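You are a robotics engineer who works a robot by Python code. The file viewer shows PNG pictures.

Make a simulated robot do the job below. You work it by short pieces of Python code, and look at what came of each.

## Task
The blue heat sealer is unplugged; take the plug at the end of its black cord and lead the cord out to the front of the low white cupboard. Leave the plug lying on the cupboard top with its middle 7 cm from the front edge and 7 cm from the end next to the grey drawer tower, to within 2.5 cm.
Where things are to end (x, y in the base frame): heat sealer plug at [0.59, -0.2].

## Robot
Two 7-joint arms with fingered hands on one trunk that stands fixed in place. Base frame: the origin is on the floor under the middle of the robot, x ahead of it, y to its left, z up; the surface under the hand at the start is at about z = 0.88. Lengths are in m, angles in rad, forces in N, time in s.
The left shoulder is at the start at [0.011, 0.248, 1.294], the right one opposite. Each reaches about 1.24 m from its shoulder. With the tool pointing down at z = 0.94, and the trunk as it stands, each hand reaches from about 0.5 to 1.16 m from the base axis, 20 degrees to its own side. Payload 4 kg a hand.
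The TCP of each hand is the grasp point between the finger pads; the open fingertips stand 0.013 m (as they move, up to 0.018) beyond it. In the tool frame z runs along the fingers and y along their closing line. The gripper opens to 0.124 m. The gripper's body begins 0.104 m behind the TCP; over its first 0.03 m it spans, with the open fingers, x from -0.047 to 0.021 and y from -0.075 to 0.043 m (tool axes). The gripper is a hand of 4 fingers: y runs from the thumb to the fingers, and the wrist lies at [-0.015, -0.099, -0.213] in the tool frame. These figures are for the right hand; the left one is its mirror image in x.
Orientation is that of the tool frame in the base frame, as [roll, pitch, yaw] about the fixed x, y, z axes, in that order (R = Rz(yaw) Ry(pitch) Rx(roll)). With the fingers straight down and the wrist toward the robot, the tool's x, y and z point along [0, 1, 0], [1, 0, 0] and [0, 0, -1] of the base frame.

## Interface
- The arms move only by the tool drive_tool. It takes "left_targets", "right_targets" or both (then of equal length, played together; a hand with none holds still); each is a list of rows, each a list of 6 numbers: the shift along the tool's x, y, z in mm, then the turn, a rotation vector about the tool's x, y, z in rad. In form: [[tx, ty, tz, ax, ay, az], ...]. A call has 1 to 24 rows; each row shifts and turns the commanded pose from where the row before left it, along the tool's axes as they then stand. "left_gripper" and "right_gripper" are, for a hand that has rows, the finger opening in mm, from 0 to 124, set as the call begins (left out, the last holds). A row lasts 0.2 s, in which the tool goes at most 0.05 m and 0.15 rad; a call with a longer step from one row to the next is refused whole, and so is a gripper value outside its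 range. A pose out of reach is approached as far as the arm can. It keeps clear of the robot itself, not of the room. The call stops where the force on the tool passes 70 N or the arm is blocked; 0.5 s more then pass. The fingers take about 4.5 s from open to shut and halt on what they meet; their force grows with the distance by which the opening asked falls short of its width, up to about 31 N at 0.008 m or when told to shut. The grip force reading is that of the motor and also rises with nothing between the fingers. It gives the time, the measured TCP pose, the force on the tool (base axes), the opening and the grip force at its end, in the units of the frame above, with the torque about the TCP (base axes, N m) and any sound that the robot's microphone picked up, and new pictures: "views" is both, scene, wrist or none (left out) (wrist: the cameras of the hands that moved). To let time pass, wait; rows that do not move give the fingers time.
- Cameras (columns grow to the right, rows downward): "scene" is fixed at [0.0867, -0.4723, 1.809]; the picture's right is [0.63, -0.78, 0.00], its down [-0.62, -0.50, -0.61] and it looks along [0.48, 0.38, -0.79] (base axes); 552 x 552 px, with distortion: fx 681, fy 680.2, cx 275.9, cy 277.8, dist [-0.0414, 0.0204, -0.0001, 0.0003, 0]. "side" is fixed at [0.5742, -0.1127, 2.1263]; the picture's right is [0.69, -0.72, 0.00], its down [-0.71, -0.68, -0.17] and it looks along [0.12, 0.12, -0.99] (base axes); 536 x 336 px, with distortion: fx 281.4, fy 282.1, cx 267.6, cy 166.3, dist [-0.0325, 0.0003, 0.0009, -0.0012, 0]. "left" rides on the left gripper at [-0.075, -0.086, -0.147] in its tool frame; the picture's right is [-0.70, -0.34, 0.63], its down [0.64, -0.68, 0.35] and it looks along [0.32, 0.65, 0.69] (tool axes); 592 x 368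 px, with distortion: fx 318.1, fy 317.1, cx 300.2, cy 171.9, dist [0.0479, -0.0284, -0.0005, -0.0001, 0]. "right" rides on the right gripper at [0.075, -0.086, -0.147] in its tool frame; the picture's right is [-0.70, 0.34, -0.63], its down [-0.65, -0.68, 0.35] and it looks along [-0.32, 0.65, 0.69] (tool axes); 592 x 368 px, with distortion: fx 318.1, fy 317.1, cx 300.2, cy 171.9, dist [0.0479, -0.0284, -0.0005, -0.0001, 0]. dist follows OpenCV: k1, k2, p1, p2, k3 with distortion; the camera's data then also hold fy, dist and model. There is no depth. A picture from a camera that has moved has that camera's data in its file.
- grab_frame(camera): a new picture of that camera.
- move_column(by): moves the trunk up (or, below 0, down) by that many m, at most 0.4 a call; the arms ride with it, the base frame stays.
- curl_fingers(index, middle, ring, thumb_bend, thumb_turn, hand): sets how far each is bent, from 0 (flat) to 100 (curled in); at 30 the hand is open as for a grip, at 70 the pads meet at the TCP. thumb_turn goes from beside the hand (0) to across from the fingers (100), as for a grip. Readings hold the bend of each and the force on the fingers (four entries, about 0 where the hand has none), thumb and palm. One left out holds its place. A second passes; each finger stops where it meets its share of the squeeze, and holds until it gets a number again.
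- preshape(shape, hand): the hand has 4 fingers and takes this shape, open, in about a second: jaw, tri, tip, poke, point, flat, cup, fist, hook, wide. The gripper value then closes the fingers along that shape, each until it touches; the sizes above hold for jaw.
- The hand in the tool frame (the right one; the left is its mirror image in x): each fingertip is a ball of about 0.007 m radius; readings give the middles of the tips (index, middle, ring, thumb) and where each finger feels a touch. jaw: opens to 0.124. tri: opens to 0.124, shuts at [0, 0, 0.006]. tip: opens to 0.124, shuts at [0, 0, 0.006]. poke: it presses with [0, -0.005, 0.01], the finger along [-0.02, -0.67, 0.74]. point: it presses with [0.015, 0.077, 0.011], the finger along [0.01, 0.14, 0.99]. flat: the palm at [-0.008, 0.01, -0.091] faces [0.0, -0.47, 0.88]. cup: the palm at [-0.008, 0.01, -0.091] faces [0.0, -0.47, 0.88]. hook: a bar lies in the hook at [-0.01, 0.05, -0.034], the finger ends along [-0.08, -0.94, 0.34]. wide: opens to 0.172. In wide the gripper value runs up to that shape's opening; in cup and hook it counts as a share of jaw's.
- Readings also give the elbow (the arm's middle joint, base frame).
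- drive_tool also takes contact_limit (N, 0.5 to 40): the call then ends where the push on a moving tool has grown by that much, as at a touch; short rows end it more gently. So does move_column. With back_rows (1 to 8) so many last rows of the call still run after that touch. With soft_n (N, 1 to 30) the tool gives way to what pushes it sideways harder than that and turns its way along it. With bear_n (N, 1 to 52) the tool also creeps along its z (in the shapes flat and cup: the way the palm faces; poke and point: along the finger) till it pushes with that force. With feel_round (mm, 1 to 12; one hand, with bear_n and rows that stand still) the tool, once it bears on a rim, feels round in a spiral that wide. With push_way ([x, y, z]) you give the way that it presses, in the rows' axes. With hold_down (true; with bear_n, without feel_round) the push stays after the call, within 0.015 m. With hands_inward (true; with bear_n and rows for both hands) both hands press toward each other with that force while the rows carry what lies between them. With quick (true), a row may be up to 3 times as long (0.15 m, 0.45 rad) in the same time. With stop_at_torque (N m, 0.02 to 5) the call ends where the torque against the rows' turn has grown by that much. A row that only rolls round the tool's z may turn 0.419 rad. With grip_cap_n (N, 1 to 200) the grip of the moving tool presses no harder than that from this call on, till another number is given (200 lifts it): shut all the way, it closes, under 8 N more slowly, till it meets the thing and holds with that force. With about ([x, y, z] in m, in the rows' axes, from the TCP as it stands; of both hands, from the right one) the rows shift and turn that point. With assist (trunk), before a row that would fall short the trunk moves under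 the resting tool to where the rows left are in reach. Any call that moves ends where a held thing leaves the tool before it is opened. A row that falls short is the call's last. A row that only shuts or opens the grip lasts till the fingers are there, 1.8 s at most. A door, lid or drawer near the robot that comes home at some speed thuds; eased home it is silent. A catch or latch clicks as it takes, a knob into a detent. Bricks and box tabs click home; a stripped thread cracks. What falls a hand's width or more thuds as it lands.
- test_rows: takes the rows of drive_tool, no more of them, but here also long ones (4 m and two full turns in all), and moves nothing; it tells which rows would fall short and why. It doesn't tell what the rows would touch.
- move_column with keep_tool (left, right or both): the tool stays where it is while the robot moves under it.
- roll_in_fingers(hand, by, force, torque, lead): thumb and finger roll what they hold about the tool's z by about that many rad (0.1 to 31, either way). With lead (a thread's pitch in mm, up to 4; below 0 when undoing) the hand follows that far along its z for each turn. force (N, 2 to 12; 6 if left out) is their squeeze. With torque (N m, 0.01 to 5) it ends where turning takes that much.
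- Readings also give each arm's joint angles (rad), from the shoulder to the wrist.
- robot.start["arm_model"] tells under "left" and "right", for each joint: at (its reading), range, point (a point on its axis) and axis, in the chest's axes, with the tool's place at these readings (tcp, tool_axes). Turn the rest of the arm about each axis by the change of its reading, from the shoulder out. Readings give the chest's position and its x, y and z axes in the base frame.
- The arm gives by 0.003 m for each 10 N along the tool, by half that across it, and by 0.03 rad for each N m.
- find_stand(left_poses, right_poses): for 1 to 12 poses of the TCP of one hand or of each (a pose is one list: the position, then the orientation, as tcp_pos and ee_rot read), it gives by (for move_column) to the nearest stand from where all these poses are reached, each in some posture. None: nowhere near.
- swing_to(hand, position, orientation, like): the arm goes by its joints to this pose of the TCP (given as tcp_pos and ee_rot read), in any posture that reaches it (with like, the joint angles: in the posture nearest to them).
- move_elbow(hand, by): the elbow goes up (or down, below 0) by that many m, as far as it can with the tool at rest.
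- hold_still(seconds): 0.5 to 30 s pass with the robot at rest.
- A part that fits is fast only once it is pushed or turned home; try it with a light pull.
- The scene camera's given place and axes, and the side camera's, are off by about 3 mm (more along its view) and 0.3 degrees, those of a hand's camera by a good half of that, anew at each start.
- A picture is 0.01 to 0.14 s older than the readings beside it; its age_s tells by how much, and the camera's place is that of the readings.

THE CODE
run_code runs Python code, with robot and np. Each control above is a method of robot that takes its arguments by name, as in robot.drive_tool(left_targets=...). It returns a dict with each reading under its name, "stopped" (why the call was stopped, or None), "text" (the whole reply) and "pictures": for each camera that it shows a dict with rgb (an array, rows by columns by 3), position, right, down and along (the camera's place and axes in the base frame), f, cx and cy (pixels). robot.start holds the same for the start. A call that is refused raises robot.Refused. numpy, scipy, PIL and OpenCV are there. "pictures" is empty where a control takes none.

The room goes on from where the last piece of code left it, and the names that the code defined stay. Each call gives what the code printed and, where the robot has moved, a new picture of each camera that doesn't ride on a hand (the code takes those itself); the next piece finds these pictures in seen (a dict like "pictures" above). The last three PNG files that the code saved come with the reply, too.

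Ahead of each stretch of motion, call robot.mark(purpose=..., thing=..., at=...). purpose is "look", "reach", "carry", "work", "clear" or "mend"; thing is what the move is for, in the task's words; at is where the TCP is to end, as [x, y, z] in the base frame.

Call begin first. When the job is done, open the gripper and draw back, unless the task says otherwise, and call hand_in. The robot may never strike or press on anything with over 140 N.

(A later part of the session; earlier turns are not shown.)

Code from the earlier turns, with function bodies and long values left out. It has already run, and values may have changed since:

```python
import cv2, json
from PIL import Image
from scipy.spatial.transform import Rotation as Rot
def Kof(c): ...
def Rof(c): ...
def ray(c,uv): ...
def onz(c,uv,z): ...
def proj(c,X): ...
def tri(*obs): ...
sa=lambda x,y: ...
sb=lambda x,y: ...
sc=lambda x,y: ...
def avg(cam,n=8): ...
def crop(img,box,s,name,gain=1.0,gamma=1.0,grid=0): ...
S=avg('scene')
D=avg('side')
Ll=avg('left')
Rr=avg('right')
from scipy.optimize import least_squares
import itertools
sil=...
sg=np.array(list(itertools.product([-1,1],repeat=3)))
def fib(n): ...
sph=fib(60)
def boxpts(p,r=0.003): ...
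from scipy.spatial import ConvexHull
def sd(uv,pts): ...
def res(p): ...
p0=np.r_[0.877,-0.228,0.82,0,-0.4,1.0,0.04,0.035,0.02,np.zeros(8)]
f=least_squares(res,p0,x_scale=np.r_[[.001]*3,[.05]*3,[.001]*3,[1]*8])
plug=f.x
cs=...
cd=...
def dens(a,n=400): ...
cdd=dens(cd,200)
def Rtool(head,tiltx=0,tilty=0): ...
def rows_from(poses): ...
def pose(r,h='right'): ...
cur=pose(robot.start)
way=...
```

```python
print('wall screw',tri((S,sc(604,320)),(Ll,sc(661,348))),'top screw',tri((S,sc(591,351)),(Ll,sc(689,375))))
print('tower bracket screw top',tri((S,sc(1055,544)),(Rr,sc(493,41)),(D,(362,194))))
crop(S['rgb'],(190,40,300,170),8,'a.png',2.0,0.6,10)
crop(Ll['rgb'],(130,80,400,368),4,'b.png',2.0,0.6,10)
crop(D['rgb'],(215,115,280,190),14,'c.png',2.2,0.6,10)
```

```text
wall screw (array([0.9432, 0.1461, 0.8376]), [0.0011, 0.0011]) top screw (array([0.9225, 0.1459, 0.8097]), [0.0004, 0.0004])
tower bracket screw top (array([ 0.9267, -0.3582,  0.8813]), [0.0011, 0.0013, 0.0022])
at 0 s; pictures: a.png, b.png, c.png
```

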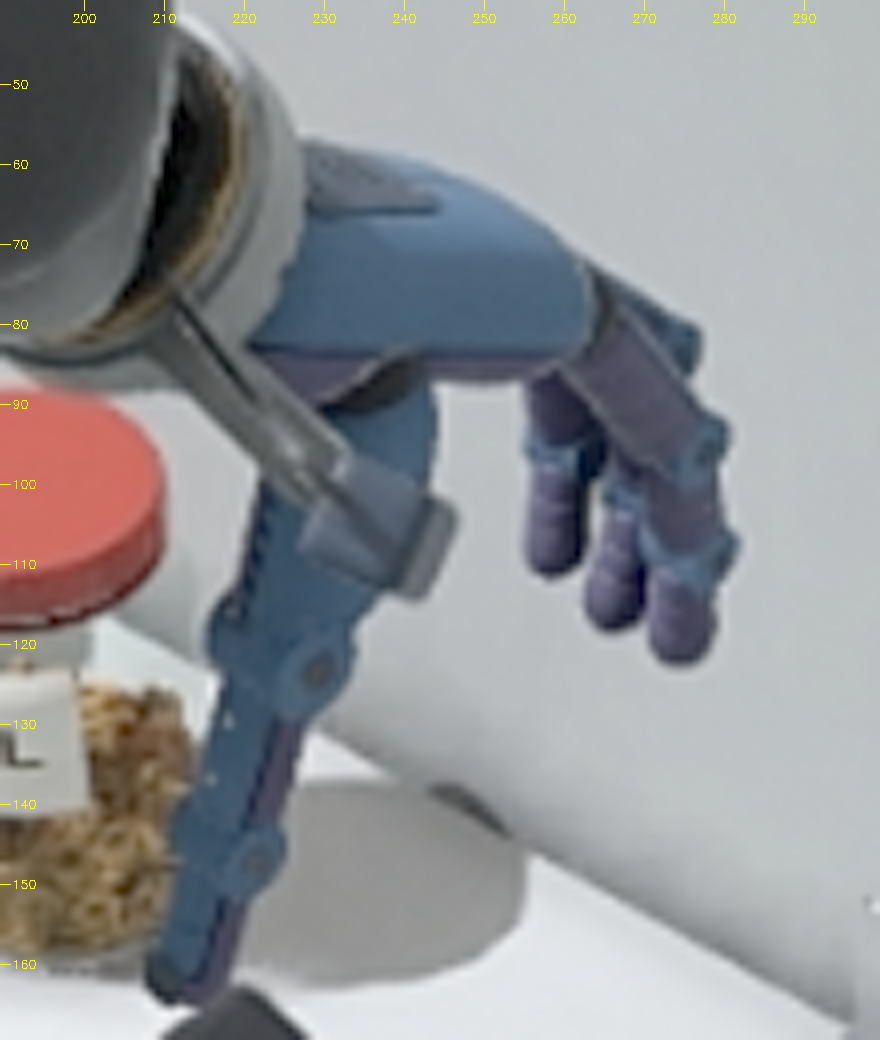

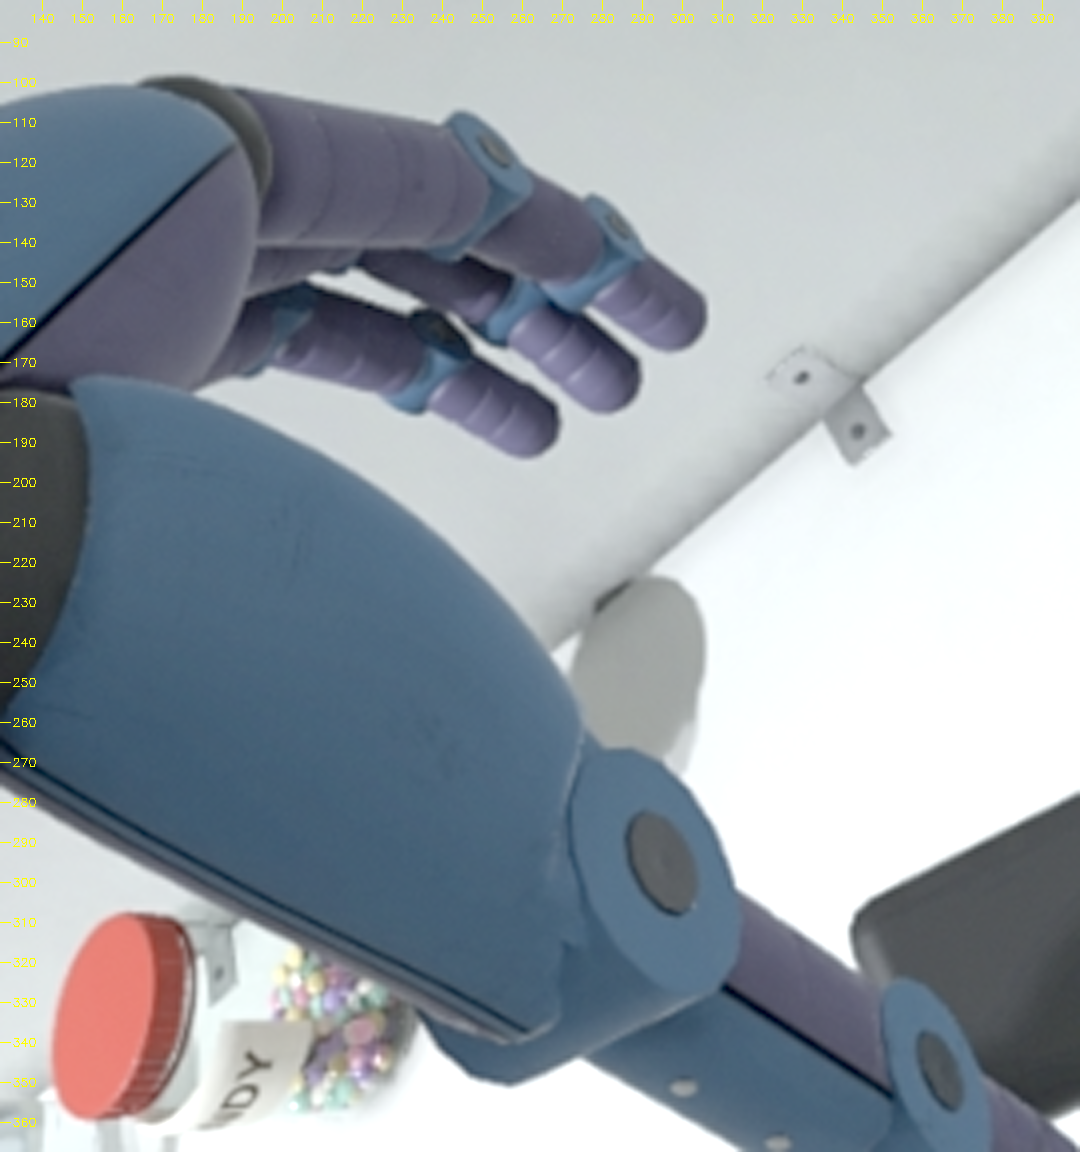

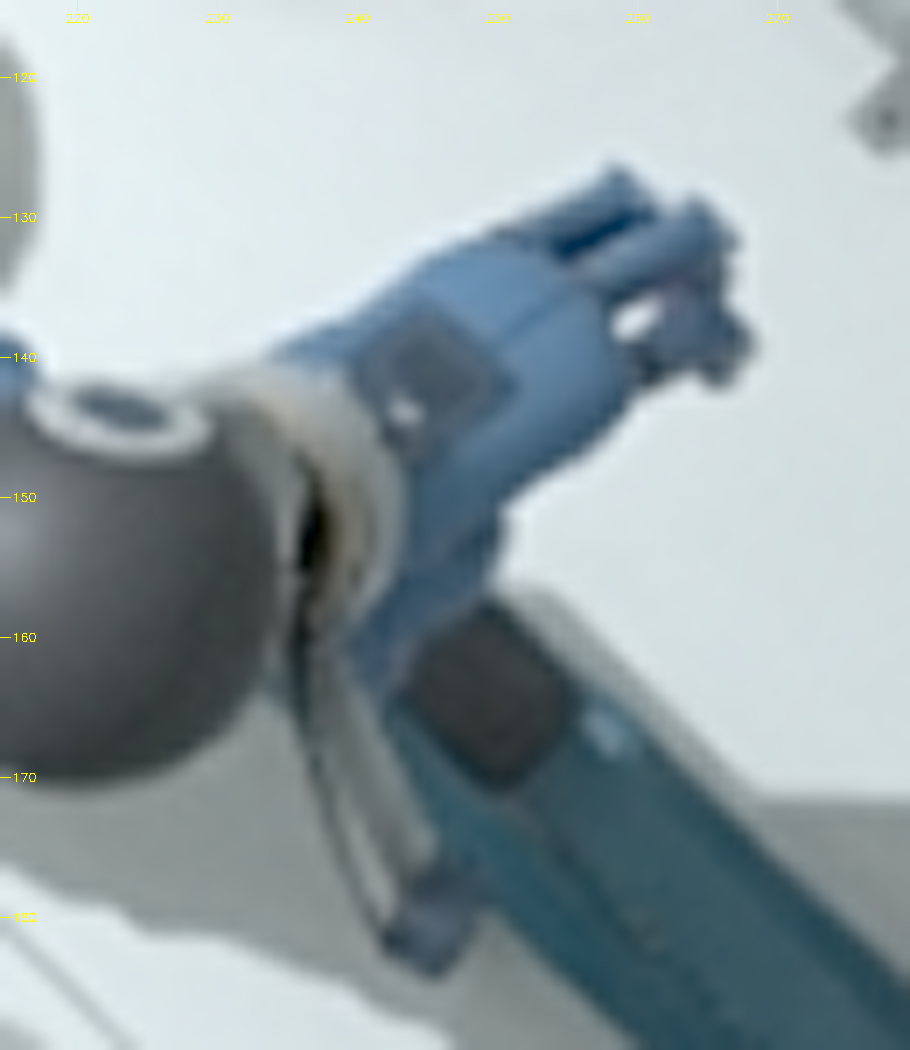

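```python
pl,Rl=pose(robot.start,'left');pr,Rr0=pose(robot.start,'right')
for n,a,b in [('idx PIP',(277.8,95.5),(253,116.5)),('idx DIP',(279.3,109.3),(283.5,135)),('idx tip',(274.7,118.7),(297,158.3)),('mid tip',(266.2,114.6),(280.5,173.3)),('ring tip',(258.8,107.8),(260.5,185.3)),('th MCP',(229.4,123.2),(295,295)),('th IP',(221.2,147.3),(364.4,347)),('idx MCP',(262.5,79),(172,122))]:
    X,e=tri((S,a),(Ll,b));print(n,Rl.T@(X-pl),e)
tips=np.array(robot.start['left_fingertips'])@Rl.T+pl
print(proj(S,tips),proj(Ll,tips),proj(D,tips))
tipsr=np.array(robot.start['right_fingertips'])@Rr0.T+pr
print(proj(Rr,tipsr),proj(D,tipsr))
crop(Rr['rgb'],(220,0,380,210),5,'a.png',2.0,0.6,10)
a=crop(S['rgb'],(280,145,320,190),14,None,1.6,0.8,10);b=crop(S['rgb'],(505,238,545,283),14,None,2,0.7,10)
Image.fromarray(np.hstack([a,b])).save('b.png')
a=crop(S['rgb'],(320,405,410,455),12,None,1.6,0.8,10);b=crop(D['rgb'],(270,235,310,260),24,None,2,0.7,10)
Image.fromarray(np.vstack([a[:,:960],b])).save('c.png')
```

```text
idx PIP [-0.0183  0.0665 -0.0484] [0.0017, 0.0017]
idx DIP [-0.0181  0.0699 -0.0198] [0.0014, 0.0014]
idx tip [-0.01    0.0676  0.0017] [0.0014, 0.0014]
mid tip [ 0.0053  0.0648 -0.001 ] [0.0012, 0.0012]
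ring tip [ 0.0251  0.0703 -0.001 ] [0.0015, 0.0015]
th MCP [-0.0214 -0.049  -0.071 ] [0.0011, 0.0011]
th IP [-0.0132 -0.0611 -0.0291] [0.0012, 0.0012]
idx MCP [-0.0074  0.0408 -0.0918] [0.0013, 0.0013]
[[274.1116 120.7262]
 [265.7157 115.8184]
 [258.1465 109.2535]
 [212.8005 162.1048]] [[297.0708 159.2599]
 [279.1484 174.6854]
 [259.2118 186.3759]
 [383.5875 383.3872]] [[266.5362 141.5116]
 [263.1971 138.2014]
 [260.1801 134.6159]
 [239.186  165.6498]]
[[301.5284 158.8227]
 [317.3737 173.4763]
 [339.2436 186.2382]
 [210.5918 380.9503]] [[347.5072 276.786 ]
 [350.9671 279.942 ]
 [355.1605 283.7911]
 [324.0691 307.9436]]
at 0 s; pictures: a.png, b.png, c.png
```

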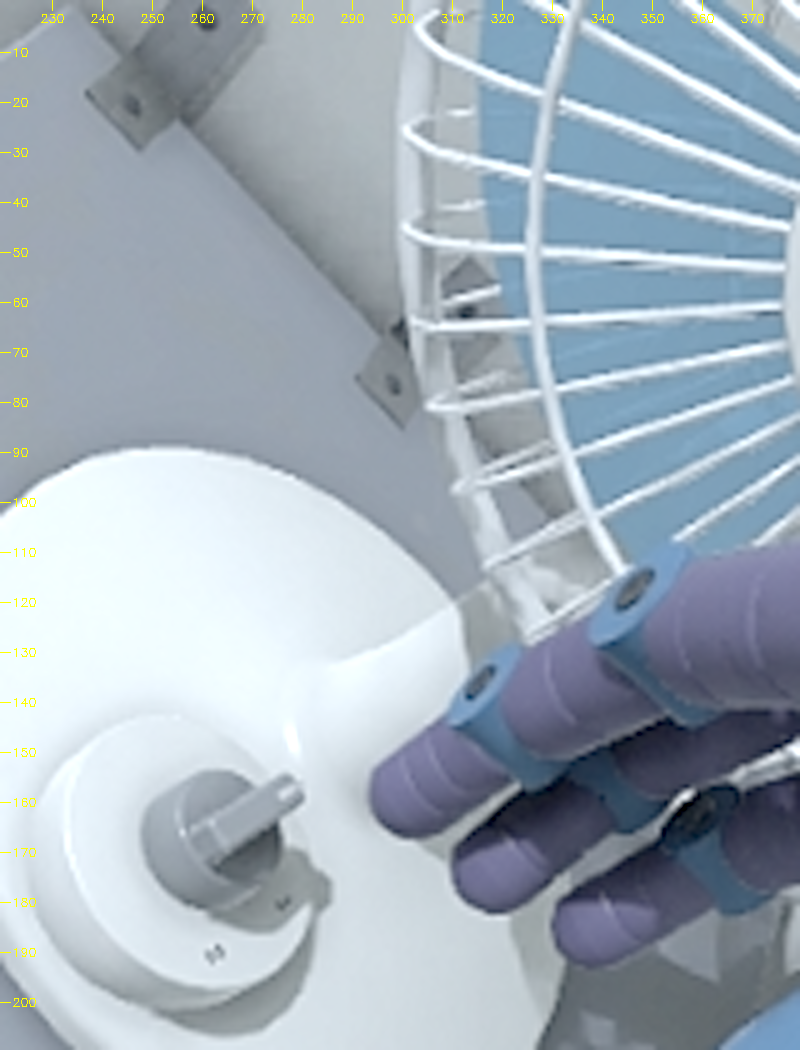

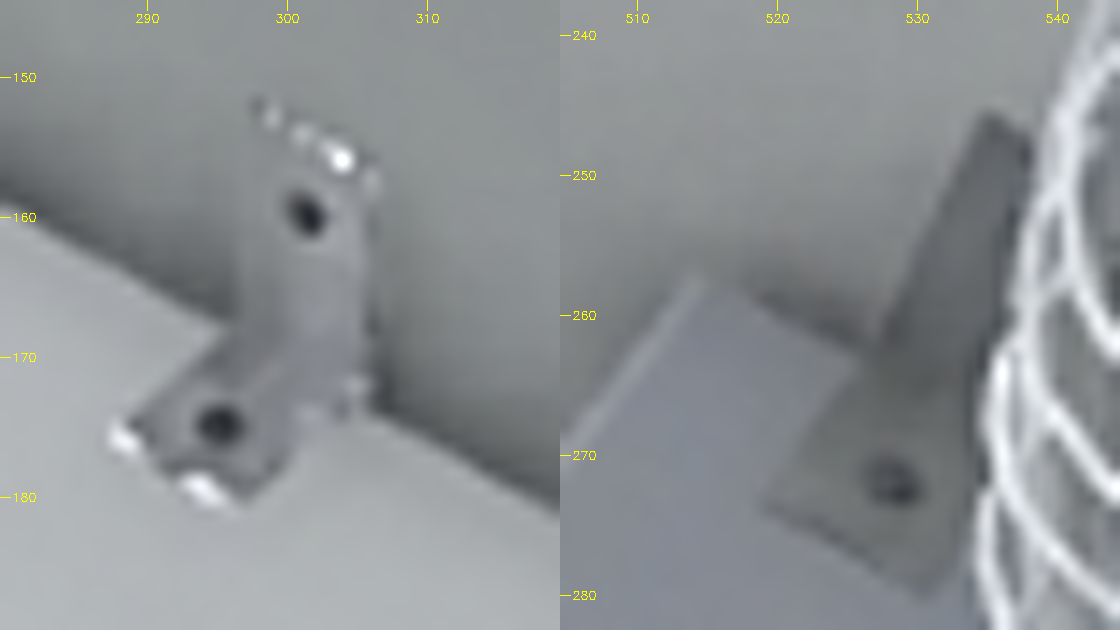

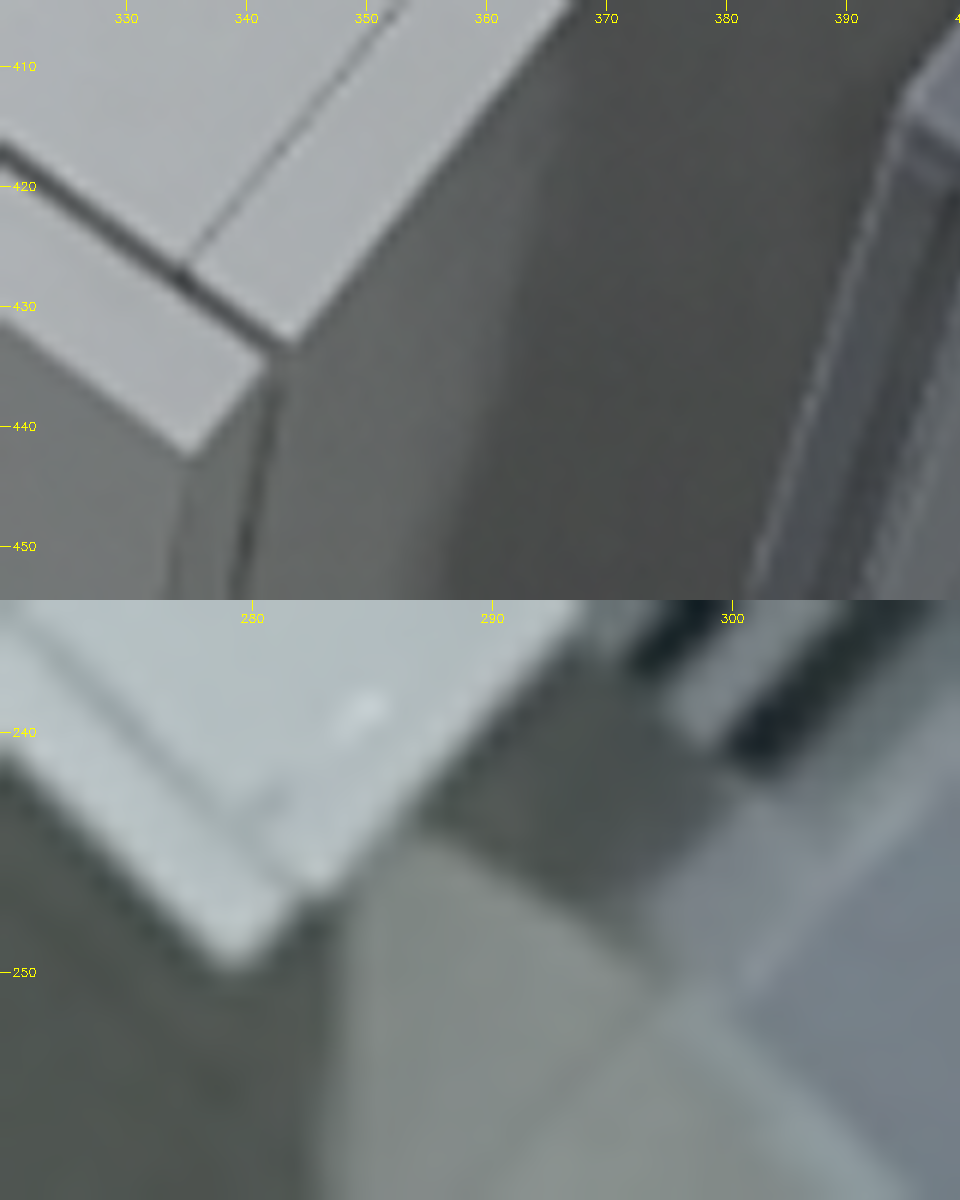

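```python
from scipy.spatial.transform import Slerp
from math import comb
def bez(C,n=300):
    C=np.array(C,float);k=len(C)-1;t=np.linspace(0,1,n)[:,None]
    return sum(comb(k,i)*t**i*(1-t)**(k-i)*C[i] for i in range(k+1))
def ease(n,a=0.25,b=0.3):
    t=(np.arange(n)+.5)/n;v=np.minimum(1,np.minimum(t/a,(1-t)/b));v=np.sin(v*np.pi/2);s=np.r_[0,np.cumsum(v)];return s/s[-1]
def path(C,R0,R1,n,a=0.25,b=0.3,rf=lambda s:s):
    B=dens(bez(C),2000);sl=Slerp([0,1],Rot.from_matrix([R0,R1]))
    return [(B[int(round(s*1999))],sl(np.clip(rf(s),0,1)).as_matrix()) for s in ease(n,a,b)]
def handsph(op):
    t=op/2+0.007;k=(0.069-t)
    return np.array([[0.008,t,0.005,.008],[-0.009,t,0.005,.008],[-0.025,t,0,.008],[0,-t,0.004,.008],
     [0.01,0.07-0.62*k,-0.016,.01],[-0.01,0.076-0.62*k,-0.017,.01],[-0.03,0.074-0.62*k,-0.02,.01],
     [0.011,0.067-0.32*k,-0.044,.012],[-0.011,0.079-0.35*k,-0.045,.012],[-0.033,0.072-0.33*k,-0.048,.012],
     [0.01,0.041,-0.09,.014],[-0.012,0.044,-0.09,.014],[-0.034,0.04,-0.092,.014],
     [0.002,-0.061+0.5*k,-0.027,.012],[0.005,-0.049+0.2*k,-0.07,.018],[-0.012,-0.02,-0.13,.04],[0.075,-0.086,-0.147,.02],[-0.015,-0.075,-0.18,.045],[-0.015,-0.105,-0.22,.055]])
def dbox(X,lo,hi): return np.linalg.norm(np.maximum(0,np.maximum(np.array(lo)-X,X-np.array(hi))),axis=1)
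OB={'wall':([0.946,-1,0],[2,1,2]),'socket':([0.934,-0.243,0.925],[1,-0.153,1.013]),'tower':([0.555,-0.7,0],[0.95,-0.322,0.883]),'fan':([0.655,-0.68,0.98],[0.9,-0.365,1.3]),
'sealer':([0.63,-0.155,0.8],[0.712,0.17,0.864]),'bracket':([0.643,-0.155,0.8],[0.70,-0.11,0.905]),'lever':([0.648,-0.11,0.8],[0.695,0.0,0.965]),'top':([0.5,-0.268,0],[0.95,0.8,0.802])}
def clear(poses,op):
    out={}
    for i,(p,R) in enumerate(poses):
        H=handsph(op(i) if callable(op) else op);X=H[:,:3]@R.T+p
        for k,(lo,hi) in OB.items():
            d=dbox(X,lo,hi)-H[:,3]
            if k not in out or d.min()<out[k][0]: out[k]=(round(float(d.min()),3),i,int(d.argmin()))
    return out
Rg=Rtool(-25,-10,18);print(Rg)
pg=np.array([0.876,-0.231,0.832]);pre=pg-0.085*Rg[:,2];print(pre)
pp=path([cur[0],[0.535,-0.30,1.06],[0.62,-0.235,1.03],[0.80,-0.262,1.02],pre],cur[1],Rg,17)
print(clear(pp,lambda i:max(0.056,0.124-0.0055*i)));print(clear([(pg,Rg)],0.056))
rows=rows_from(pp);print(np.linalg.norm(np.array(rows)[:,:3],axis=1));print(np.array([p for p,R in pp]))
print(robot.test_rows(right_targets=rows)['text'])
for h in [0,25,35,45,55]: print(h,clear([(np.array([0.587,-0.2,0.83]),Rtool(h,-10,18))],0.05))
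```

```text
[[ 0.4019  0.8699  0.286 ]
 [ 0.8619 -0.4648  0.2024]
 [ 0.309   0.1651 -0.9366]]
[ 0.8517 -0.2482  0.9116]
{'wall': (0.041, 17, 8), 'socket': (0.036, 17, 4), 'tower': (0.037, 17, 2), 'fan': (-0.0, 7, 9), 'sealer': (0.126, 17, 13), 'bracket': (0.111, 12, 3), 'lever': (0.113, 17, 16), 'top': (0.092, 17, 3)}
{'wall': (0.017, 0, 8), 'socket': (0.033, 0, 7), 'tower': (0.013, 0, 9), 'fan': (0.07, 0, 18), 'sealer': (0.111, 0, 17), 'bracket': (0.086, 0, 18), 'lever': (0.086, 0, 16), 'top': (0.012, 0, 3)}
[ 6.7832 19.3434 29.3863 35.3995 36.8805 36.8489 36.5848 36.8551 36.8868 36.6566 36.9159 36.9149 36.1503 32.3688 25.5913 16.5691  5.5266]
[[ 0.543  -0.488   1.0595]
 [ 0.5428 -0.4812  1.0595]
 [ 0.5426 -0.4619  1.0593]
 [ 0.544  -0.4325  1.0586]
 [ 0.5492 -0.3976  1.0567]
 [ 0.56   -0.3625  1.0535]
 [ 0.5776 -0.3304  1.0488]
 [ 0.6021 -0.3039  1.0427]
 [ 0.6322 -0.284   1.0351]
 [ 0.6653 -0.2705  1.0261]
 [ 0.6995 -0.2621  1.0158]
 [ 0.7339 -0.2571  1.0035]
 [ 0.7676 -0.2545  0.9885]
 [ 0.7987 -0.253   0.9703]
 [ 0.8238 -0.2518  0.9499]
 [ 0.8405 -0.2503  0.9305]
 [ 0.8492 -0.2488  0.9165]
 [ 0.8517 -0.2482  0.9116]]
every row is in reach
right fingertips at the last pose, as now bent (base frame): [[0.916, -0.272, 0.924], [0.909, -0.287, 0.919], [0.902, -0.303, 0.919], [0.792, -0.215, 0.903]]
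0 {'wall': (0.29, 0, 8), 'socket': (0.281, 0, 8), 'tower': (0.052, 0, 12), 'fan': (0.117, 0, 12), 'sealer': (0.031, 0, 0), 'bracket': (0.035, 0, 4), 'lever': (0.079, 0, 0), 'top': (0.011, 0, 3)}
25 {'wall': (0.28, 0, 9), 'socket': (0.273, 0, 9), 'tower': (0.045, 0, 15), 'fan': (0.097, 0, 15), 'sealer': (0.015, 0, 4), 'bracket': (0.02, 0, 4), 'lever': (0.063, 0, 4), 'top': (0.011, 0, 3)}
35 {'wall': (0.277, 0, 9), 'socket': (0.27, 0, 9), 'tower': (0.044, 0, 15), 'fan': (0.083, 0, 17), 'sealer': (0.01, 0, 4), 'bracket': (0.015, 0, 7), 'lever': (0.059, 0, 4), 'top': (0.011, 0, 3)}
45 {'wall': (0.276, 0, 9), 'socket': (0.269, 0, 9), 'tower': (0.044, 0, 15), 'fan': (0.06, 0, 18), 'sealer': (0.009, 0, 4), 'bracket': (0.012, 0, 8), 'lever': (0.054, 0, 7), 'top': (0.011, 0, 3)}
55 {'wall': (0.278, 0, 9), 'socket': (0.269, 0, 12), 'tower': (0.045, 0, 15), 'fan': (0.032, 0, 18), 'sealer': (0.005, 0, 5), 'bracket': (0.002, 0, 8), 'lever': (0.047, 0, 8), 'top': (0.011, 0, 3)}
at 0 s; pictures: scene, side
```

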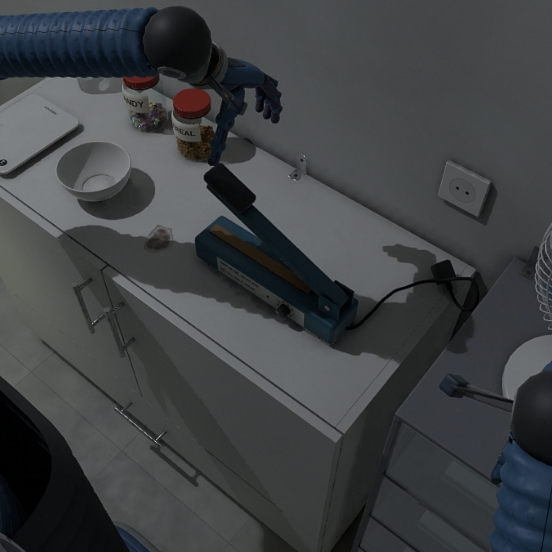

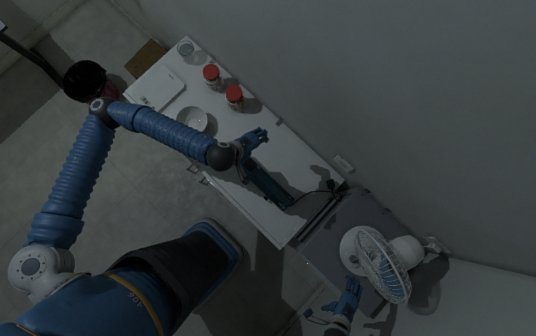

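```python
Rg=Rtool(-25,-9,15);pre=pg-0.085*Rg[:,2]+[0,0.006,0]
pp=path([cur[0],[0.515,-0.27,1.05],[0.60,-0.19,1.02],[0.80,-0.235,1.01],pre],cur[1],Rg,18)
c=clear(pp,lambda i:max(0.056,0.124-0.0055*i));print(c)
assert c['fan'][0]>0.018
robot.mark(purpose='reach',thing='heat sealer plug',at=[float(v) for v in pg])
r=robot.drive_tool(right_targets=rows_from(pp),right_gripper=56,views='wrist');print(r['text'])
cmd=pp[-1];r1=r
W1=avg('right',6);S1=avg('scene',6);D1=avg('side',6)
crop(W1['rgb'],(0,0,592,368),2,'a.png',1.6,0.7,50)
```

```text
{'wall': (0.036, 18, 8), 'socket': (0.028, 18, 4), 'tower': (0.046, 18, 2), 'fan': (0.021, 0, 8), 'sealer': (0.117, 14, 3), 'bracket': (0.09, 13, 3), 'lever': (0.101, 12, 3), 'top': (0.094, 18, 3)}
time_s: 4.7
left_tcp_pos: [0.7004, 0.086, 1.0947]
left_ee_rot: [-3.14, 0.0, 1.571]
left_force: [0.3, 0.0, -0.5]
left_ft_torque: [0.0, 0.02, -0.02]
left_grip_width: 0.124
left_grip_force: 0.0
left_shape: jaw
left_bend: [30.0, 30.0, 30.0, 30.0, 98.0]
left_finger forces: [0.1, 0.0, 0.0, 0.0, 0.0, 0.1]
left_fingertips: [[-0.0089, 0.0682, 0.0051], [0.0091, 0.0687, 0.0045], [0.0263, 0.0702, 0.0006], [0.0005, -0.0696, 0.0017]]
left_joint angles: [1.299, 0.653, -1.199, 2.002, 0.831, -1.625, 1.189]
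left_elbow: [0.431, 0.5396, 1.1906]
right_tcp_pos: [0.8556, -0.2409, 0.916]
right_ee_rot: [2.984, -0.261, 1.134]
right_force: [0.6, -0.8, 1.0]
right_ft_torque: [0.0, -0.02, 0.01]
right_grip_width: 0.0551
right_grip_force: 0.1
right_shape: jaw
right_bend: [52.0, 52.0, 52.0, 52.0, 100.0]
right_finger forces: [0.0, 0.1, 0.0, 0.0, 0.1, 0.0]
right_fingertips: [[0.0077, 0.0357, 0.0053], [-0.009, 0.0348, 0.0051], [-0.025, 0.0358, -0.0009], [0.0005, -0.0361, 0.0061]]
right_joint angles: [0.581, 0.377, -0.398, 1.696, 0.11, -1.379, 0.944]
right_elbow: [0.306, -0.425, 0.9035]
right joints allow a turn about the tool's z of: [1.571, -4.014]
trunk travel left (down, up): [-0.449, 0.029]
chest position: [-0.023, -0.0003, 1.2921]
chest axes: [[1.0, 0.0, -0.0076], [0.0, 1.0, 0.0], [0.0076, 0.0, 1.0]]
at 5 s; pictures: scene, side, a.png
```

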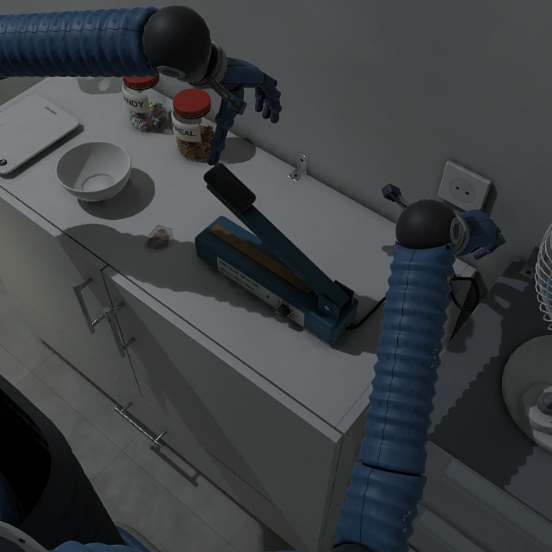

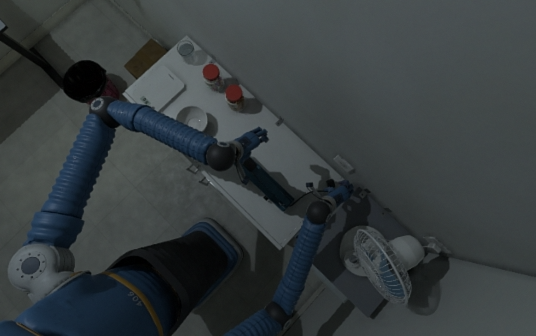

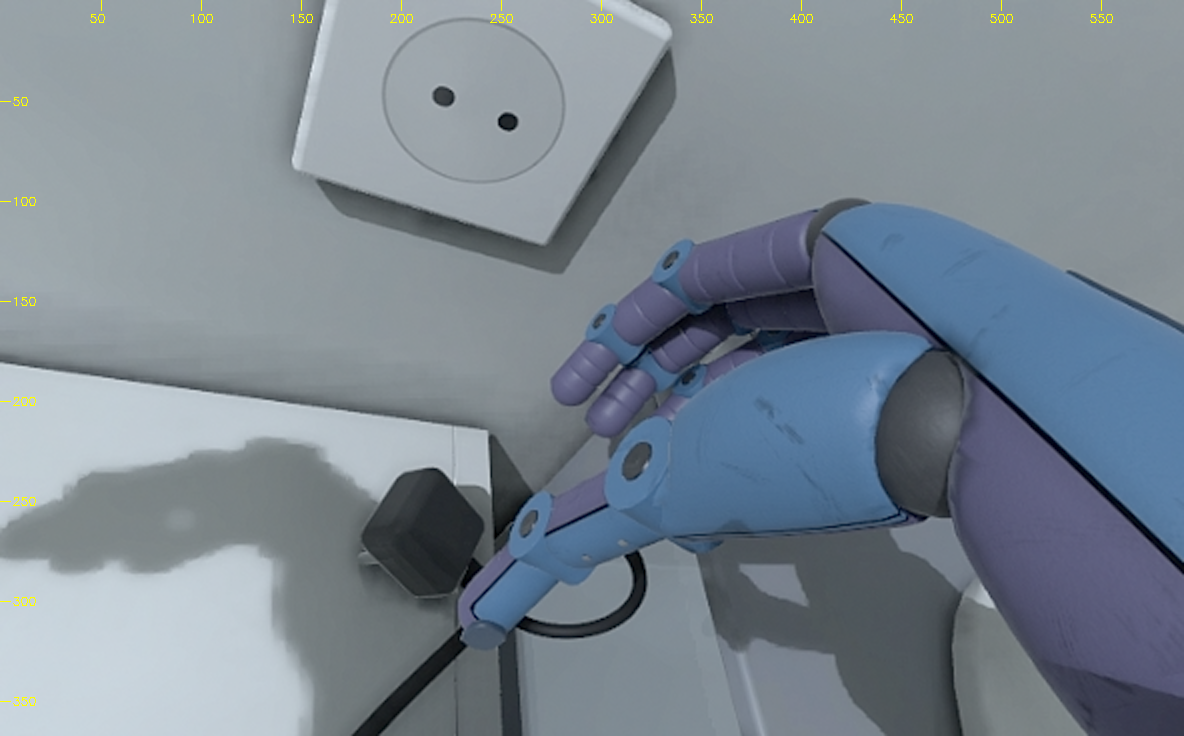

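```python
box=(165,205,275,315)
c=crop(W1['rgb'],box,10,None,2.5,0.6,10)
def drawbox(c,cam,p,box,s,col=(255,0,0)):
    Rm=Rot.from_euler('xyz',p[3:6]).as_matrix();V=(sg*p[6:9]/2)@Rm.T+p[:3];uv=(proj(cam,V)-box[:2]+.5)*s
    for i in range(8):
        for j in range(i):
            if np.abs(sg[i]-sg[j]).sum()==2: cv2.line(c,tuple(uv[i].astype(int)),tuple(uv[j].astype(int)),col,1)
drawbox(c,W1,plug,np.array(box),10);Image.fromarray(c).save('a.png')
crop(S['rgb'],(430,150,500,225),12,'b.png',1.8,0.8,10)
crop(D['rgb'],(265,108,300,135),24,'c.png',2,0.8,10)
```

```text
at 5 s; pictures: a.png, b.png, c.png
```

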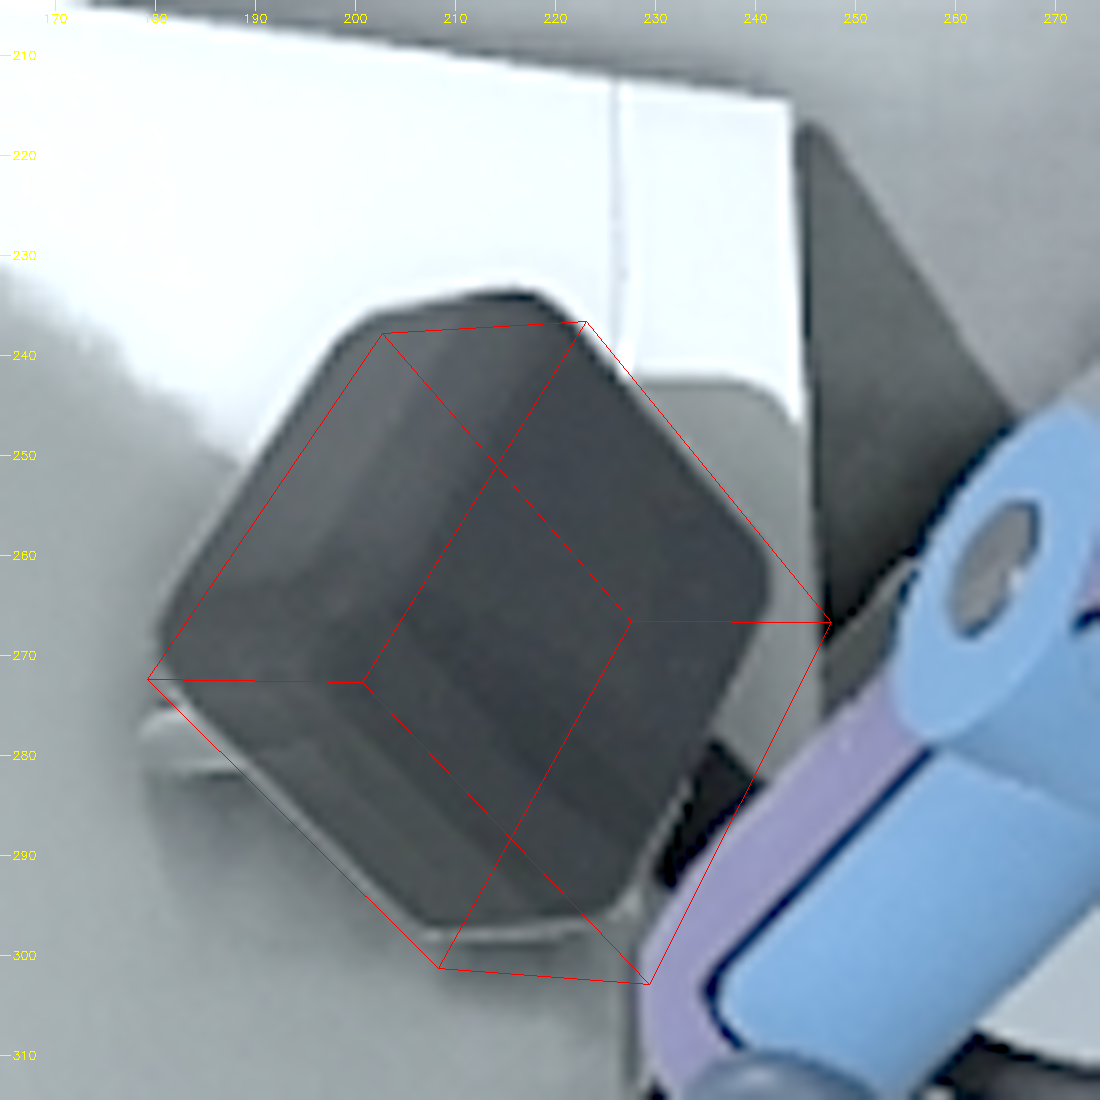

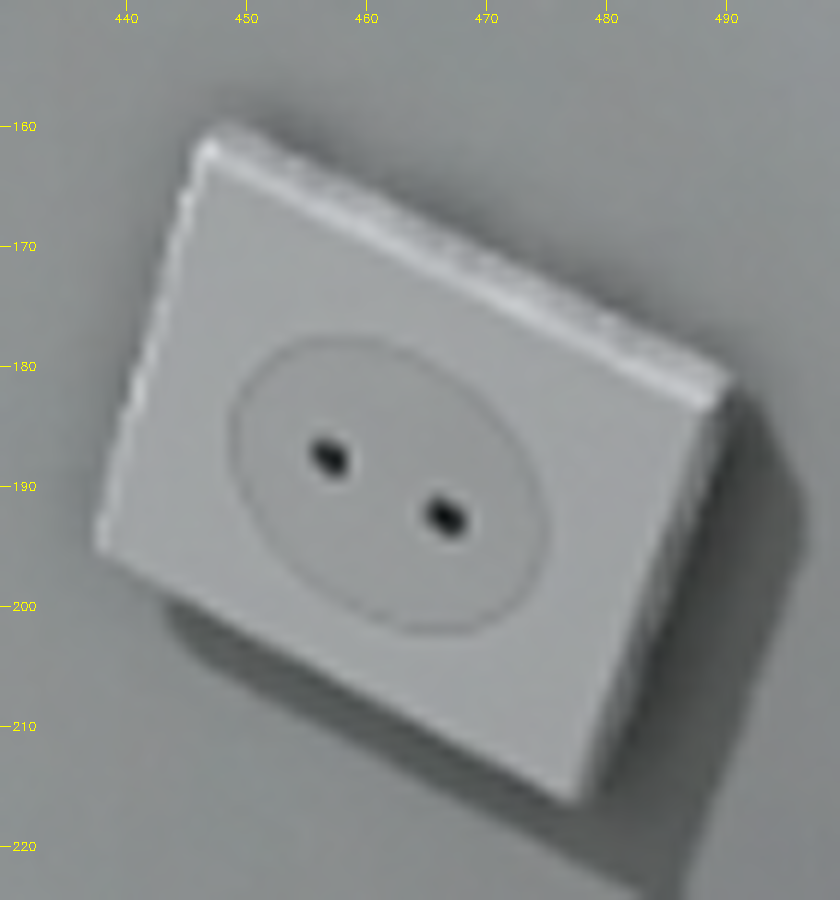

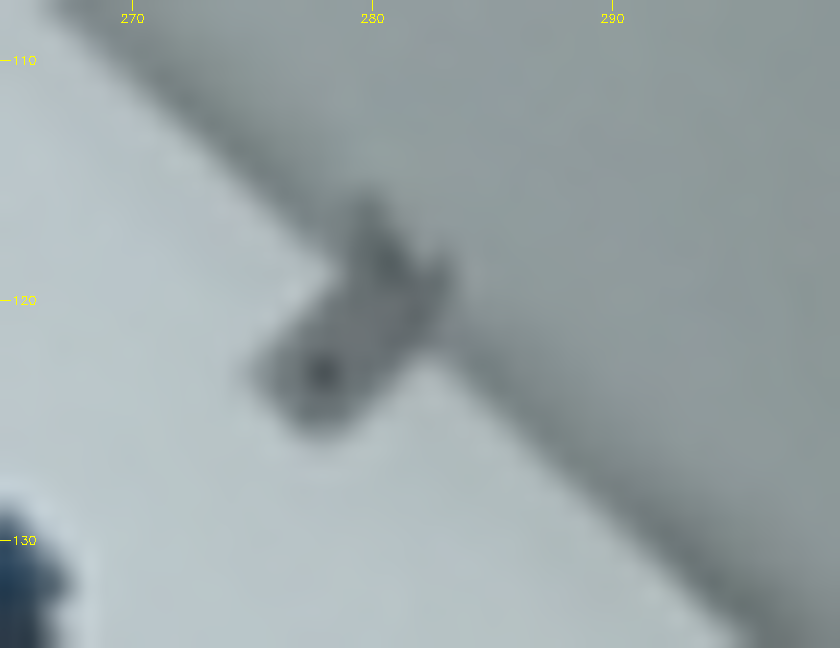

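```python
def corr(c,d):
    c=dict(c);R=Rof(c);U,_,Vt=np.linalg.svd(R);R=U@Vt
    c['position']=np.array(c['position'])+R.T@d[:3];R2=Rot.from_rotvec(d[3:]).as_matrix()@R
    c['right'],c['down'],c['along']=R2;return c
cams={'S':(S,0),'D':(D,1),'L':(Ll,2),'R':(Rr,3),'W':(W1,3)}
p1,R1=pose(r1);tips1=np.array(r1['right_fingertips'])@R1.T+p1
known=[('S',tips[0],(274.7,118.7),.8),('S',tips[1],(266.2,114.6),.8),('S',tips[2],(258.8,107.8),.8),
('L',tips[0],(297,158.3),1.2),('L',tips[1],(280.5,173.3),1.2),('L',tips[2],(260.5,185.3),1.2),
('R',tipsr[0],(302.3,158.3),1.2),('R',tipsr[1],(319,173.3),1.2),('R',tipsr[2],(338.8,184.7),1.2),
('W',tips1[0],sc(571,386),1.2),('W',tips1[1],sc(605,418),1.2),('D',tipsr[0],(347,276.7),.8)]
free={'bc':[('S',(475.8,268.9)),('D',(344.7,179.3)),('W',(243.7,214.6))],
'seam':[('S',(467.2,264.3)),('W',(226,212.3))],
'fc':[('S',(343.8,433.2)),('D',(283,247))],
'door':[('S',(335.3,442.7)),('D',(279.2,250.2))],
'h1':[('S',(456.9,187.6)),('W',sc(443.5,96))],'h2':[('S',(466.6,192.6)),('W',sc(507.5,121.5))],
'ts':[('S',(295.2,174.8)),('L',(344,187)),('D',(277.9,123))],'ws':[('S',(301.4,159.8)),('L',(329.8,173.7))],
'tws':[('S',(528.2,271.9)),('R',(246,20.3)),('D',(362,194.2))],
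'tws2':[('R',(298.4,76.3)),('D',(382.5,213))],
'twf':[('S',(395,413.5)),('R',sc(25,315)),('D',(299.5,252))]}
X0=np.array([tri(*[(cams[k][0],uv) for k,uv in o])[0] for o in free.values()])
sil2=[('S',sil[0][1]),('D',sil[1][1]),('L',sil[2][1]),('R',sil[3][1]),('W',[(180,268),(181.5,263.5),(189.3,251),(197,239.8),(202,235.8),(210,233.8),(217,233.3),(221,235.8),(228,243.5),(240,258),(241.6,263),(239.5,269),(235,278),(228.5,291),(225,295.8),(216,297.3),(208,297.3),(203,294),(190,281.5),(182,273.3)])]
sig=np.array([[.003,.003,.005,.005,.005,.005]]*2+[[.0018,.0018,.003,.003,.003,.003]]*2)
def res(v):
    d=v[:24].reshape(4,6);X=v[24:24+3*len(free)].reshape(-1,3);p=v[-10:]
    C={k:corr(c,d[i]) for k,(c,i) in cams.items()};out=list((d/sig).ravel())
    for k,Xk,uv,s in known: out+=list((proj(C[k],Xk)[0]-uv)/s)
    for x,o in zip(X,free.values()):
        for k,uv in o: out+=list((proj(C[k],x)[0]-uv)/0.5)
    out+=[(X[0,2]-X[2,2])/.0005,(X[0,2]-X[1,2])/.0005,(X[6,2]-X[0,2]-.003)/.002,(X[4,2]-X[5,2])/.0005]
    B=boxpts(p,p[9])
    for k,pts in sil2: out+=list(sd(proj(C[k],B),pts)/0.5)
    return np.array(out)
v0=np.r_[np.zeros(24),X0.ravel(),plug[:9],0.004]
f=least_squares(res,v0,x_scale=0.003);print(f.cost)
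dcal=f.x[:24].reshape(4,6);print(dcal)
for k,x in zip(free,f.x[24:24+3*len(free)].reshape(-1,3)):print(k,x)
plug=f.x[-10:];print(plug,np.degrees(plug[3:6]))
```

```text
18.92312591948804
[[ 0.0005  0.0007  0.0034  0.0003 -0.0007  0.0078]
 [ 0.0005 -0.0002  0.0002 -0.0006 -0.0029  0.0024]
 [-0.0003  0.0005  0.0027  0.0012  0.0025  0.0011]
 [ 0.      0.0009 -0.0001 -0.0004 -0.0015 -0.0016]]
bc [ 0.9492 -0.2686  0.798 ]
seam [ 0.949 -0.25   0.798]
fc [ 0.5188 -0.2688  0.798 ]
door [ 0.4978 -0.2672  0.7958]
h1 [ 0.9405 -0.1899  0.971 ]
h2 [ 0.9404 -0.2086  0.971 ]
ts [0.9301 0.1515 0.8007]
ws [0.9512 0.1525 0.8276]
tws [ 0.9312 -0.3594  0.8796]
tws2 [ 0.9309 -0.4802  0.8794]
twf [ 0.5596 -0.3259  0.8767]
[ 0.8808 -0.2299  0.8254 -0.0019 -0.561   1.1004  0.0391  0.0348  0.0233  0.0052] [ -0.1109 -32.1446  63.0481]
at 5 s; pictures: none, as the robot has not moved
```

```python
Sc=corr(S,dcal[0]);Dc=corr(D,dcal[1]);Wc=corr(W1,dcal[3])
OB['wall']=([0.952,-1,0],[2,1,2]);OB['socket']=([0.939,-0.243,0.928],[1,-0.156,1.013]);OB['tower']=([0.558,-0.7,0],[0.95,-0.325,0.879]);OB['top']=([0.497,-0.269,0],[0.95,0.8,0.798])
cw=dens(np.array([sc(*q) for q in [(362,735),(410,687),(460,640),(500,620),(530,625),(575,631),(615,620),(638,592),(634,555)]]),200)
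cordA=[]
for q in cs[6:14]:
    rr=[tri((Sc,q),(Wc,w)) for w in cw];e=np.array([r_[1][0] for r_ in rr]);i=e.argmin();print(q.round(0),i,rr[i]);cordA.append(rr[i][0])
cordA=dens(np.array(cordA),100)
Rp=Rot.from_euler('xyz',plug[3:6]).as_matrix()
for tx,ty in [(-6,15),(-7,18),(-5,12)]:
    Rg=Rtool(-27,tx,ty);pg=plug[:3]-0.0055*Rg[:,2]+0.001*Rp[:,0]
    H=handsph(0.056);X=H[:,:3]@Rg.T+pg
    print(tx,ty,pg,clear([(pg,Rg)],0.056))
    d=np.linalg.norm(X[:,None]-cordA[None],axis=2).min(1)-H[:,3]-0.003;print('cord',d.round(3))
    print((handsph(0.034)[:4,:3]@Rg.T+pg-plug[:3])@Rp)
```

```text
[406. 287.] 0 (array([ 0.8068, -0.2037,  0.8369]), [0.0069, 0.0069])
[420. 282.] 23 (array([ 0.8169, -0.2149,  0.8476]), [0.0001, 0.0001])
[433. 280.] 70 (array([ 0.8317, -0.2325,  0.8525]), [0.0, 0.0])
[445. 280.] 116 (array([ 0.8316, -0.2521,  0.8703]), [0.0001, 0.0001])
[456. 278.] 167 (array([ 0.8292, -0.2711,  0.8931]), [0.0001, 0.0001])
[470. 278.] 199 (array([ 0.8525, -0.2876,  0.8812]), [0.0011, 0.0011])
[475. 286.] 199 (array([ 0.8592, -0.2996,  0.8626]), [0.0, 0.0])
[477. 298.] 182 (array([ 0.8541, -0.3115,  0.8438]), [0.0, 0.0])
-6 15 [ 0.8801 -0.2301  0.8312] {'wall': (0.015, 0, 7), 'socket': (0.026, 0, 10), 'tower': (0.017, 0, 9), 'fan': (0.074, 0, 15), 'sealer': (0.12, 0, 17), 'bracket': (0.095, 0, 18), 'lever': (0.089, 0, 18), 'top': (0.018, 0, 3)}
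cord [0.075 0.065 0.051 0.027 0.07  0.057 0.041 0.064 0.055 0.036 0.055 0.04  0.028 0.002 0.02  0.018 0.127 0.072 0.111]
[[ 0.0095 -0.0238  0.0005]
 [-0.0067 -0.0238  0.0055]
 [-0.0206 -0.0233  0.015 ]
 [ 0.0007  0.024  -0.0009]]
-7 18 [ 0.8799 -0.2303  0.8311] {'wall': (0.018, 0, 7), 'socket': (0.032, 0, 10), 'tower': (0.015, 0, 9), 'fan': (0.07, 0, 18), 'sealer': (0.117, 0, 17), 'bracket': (0.092, 0, 18), 'lever': (0.091, 0, 18), 'top': (0.017, 0, 3)}
cord [0.075 0.064 0.051 0.028 0.068 0.055 0.04  0.061 0.052 0.033 0.05  0.036 0.024 0.001 0.018 0.014 0.125 0.07  0.109]
[[ 0.0096 -0.0238  0.0013]
 [-0.0069 -0.0238  0.0055]
 [-0.0212 -0.0232  0.0142]
 [ 0.0007  0.024  -0.0014]]
-5 12 [ 0.8803 -0.2299  0.8313] {'wall': (0.013, 0, 7), 'socket': (0.021, 0, 10), 'tower': (0.019, 0, 9), 'fan': (0.078, 0, 15), 'sealer': (0.122, 0, 14), 'bracket': (0.098, 0, 18), 'lever': (0.088, 0, 18), 'top': (0.018, 0, 3)}
cord [0.076 0.065 0.05  0.027 0.072 0.058 0.042 0.067 0.058 0.039 0.059 0.045 0.031 0.004 0.023 0.022 0.129 0.075 0.113]
[[ 0.0094 -0.0239 -0.0004]
 [-0.0066 -0.0239  0.0055]
 [-0.0199 -0.0234  0.0157]
 [ 0.0008  0.024  -0.0005]]
at 5 s; pictures: none, as the robot has not moved
```

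```python
Rg=Rtool(-27,-5.5,15);pg=plug[:3]-0.0045*Rg[:,2]+0.0015*Rp[:,0]
pp=path([cmd[0],pg-0.035*Rg[:,2]+0.003*Rg[:,0],pg],cmd[1],Rg,7,0.25,0.5)
print(clear(pp,0.056),cmd[0]-p1)
robot.mark(purpose='reach',thing='heat sealer plug',at=[float(v) for v in pg])
r=robot.drive_tool(right_targets=rows_from(pp));cmd=pp[-1];r2=r
def show(r): print('\n'.join(l for l in r['text'].split('\n') if not l.startswith(('left','chest','trunk'))))
show(r);print(pg)
W2=corr(avg('right',4),dcal[3])
box=(170,110,430,368);c=crop(W2['rgb'],box,4,None,2,0.65,20);drawbox(c,W2,plug,np.array(box),4);Image.fromarray(c).save('a.png')
```

```text
{'wall': (0.014, 7, 7), 'socket': (0.019, 4, 7), 'tower': (0.017, 6, 9), 'fan': (0.049, 0, 12), 'sealer': (0.121, 7, 17), 'bracket': (0.096, 7, 18), 'lever': (0.09, 7, 18), 'top': (0.017, 7, 3)} [-0.0008  0.0018 -0.0029]
time_s: 6.4
right_tcp_pos: [0.8794, -0.2293, 0.8339]
right_ee_rot: [3.044, -0.262, 1.103]
right_force: [0.3, -0.1, 0.3]
right_ft_torque: [-0.02, 0.02, 0.02]
right_grip_width: 0.055
right_grip_force: 0.0
right_shape: jaw
right_bend: [52.0, 52.0, 52.0, 52.0, 100.0]
right_finger forces: [0.0, 0.1, 0.0, 0.0, 0.5, 0.1]
right_fingertips: [[0.0077, 0.0357, 0.0053], [-0.009, 0.0348, 0.0051], [-0.025, 0.0358, -0.0009], [0.0005, -0.0361, 0.0061]]
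right_touch: [-, -, -, [0.0052, -0.017, -0.0102]]
right_joint angles: [0.571, 0.321, -0.408, 1.527, 0.087, -1.267, 0.956]
right_elbow: [0.305, -0.3985, 0.8943]
right joints allow a turn about the tool's z of: [2.967, -3.84]
[ 0.8805 -0.2296  0.8305]
at 6 s; pictures: scene, side, a.png
```

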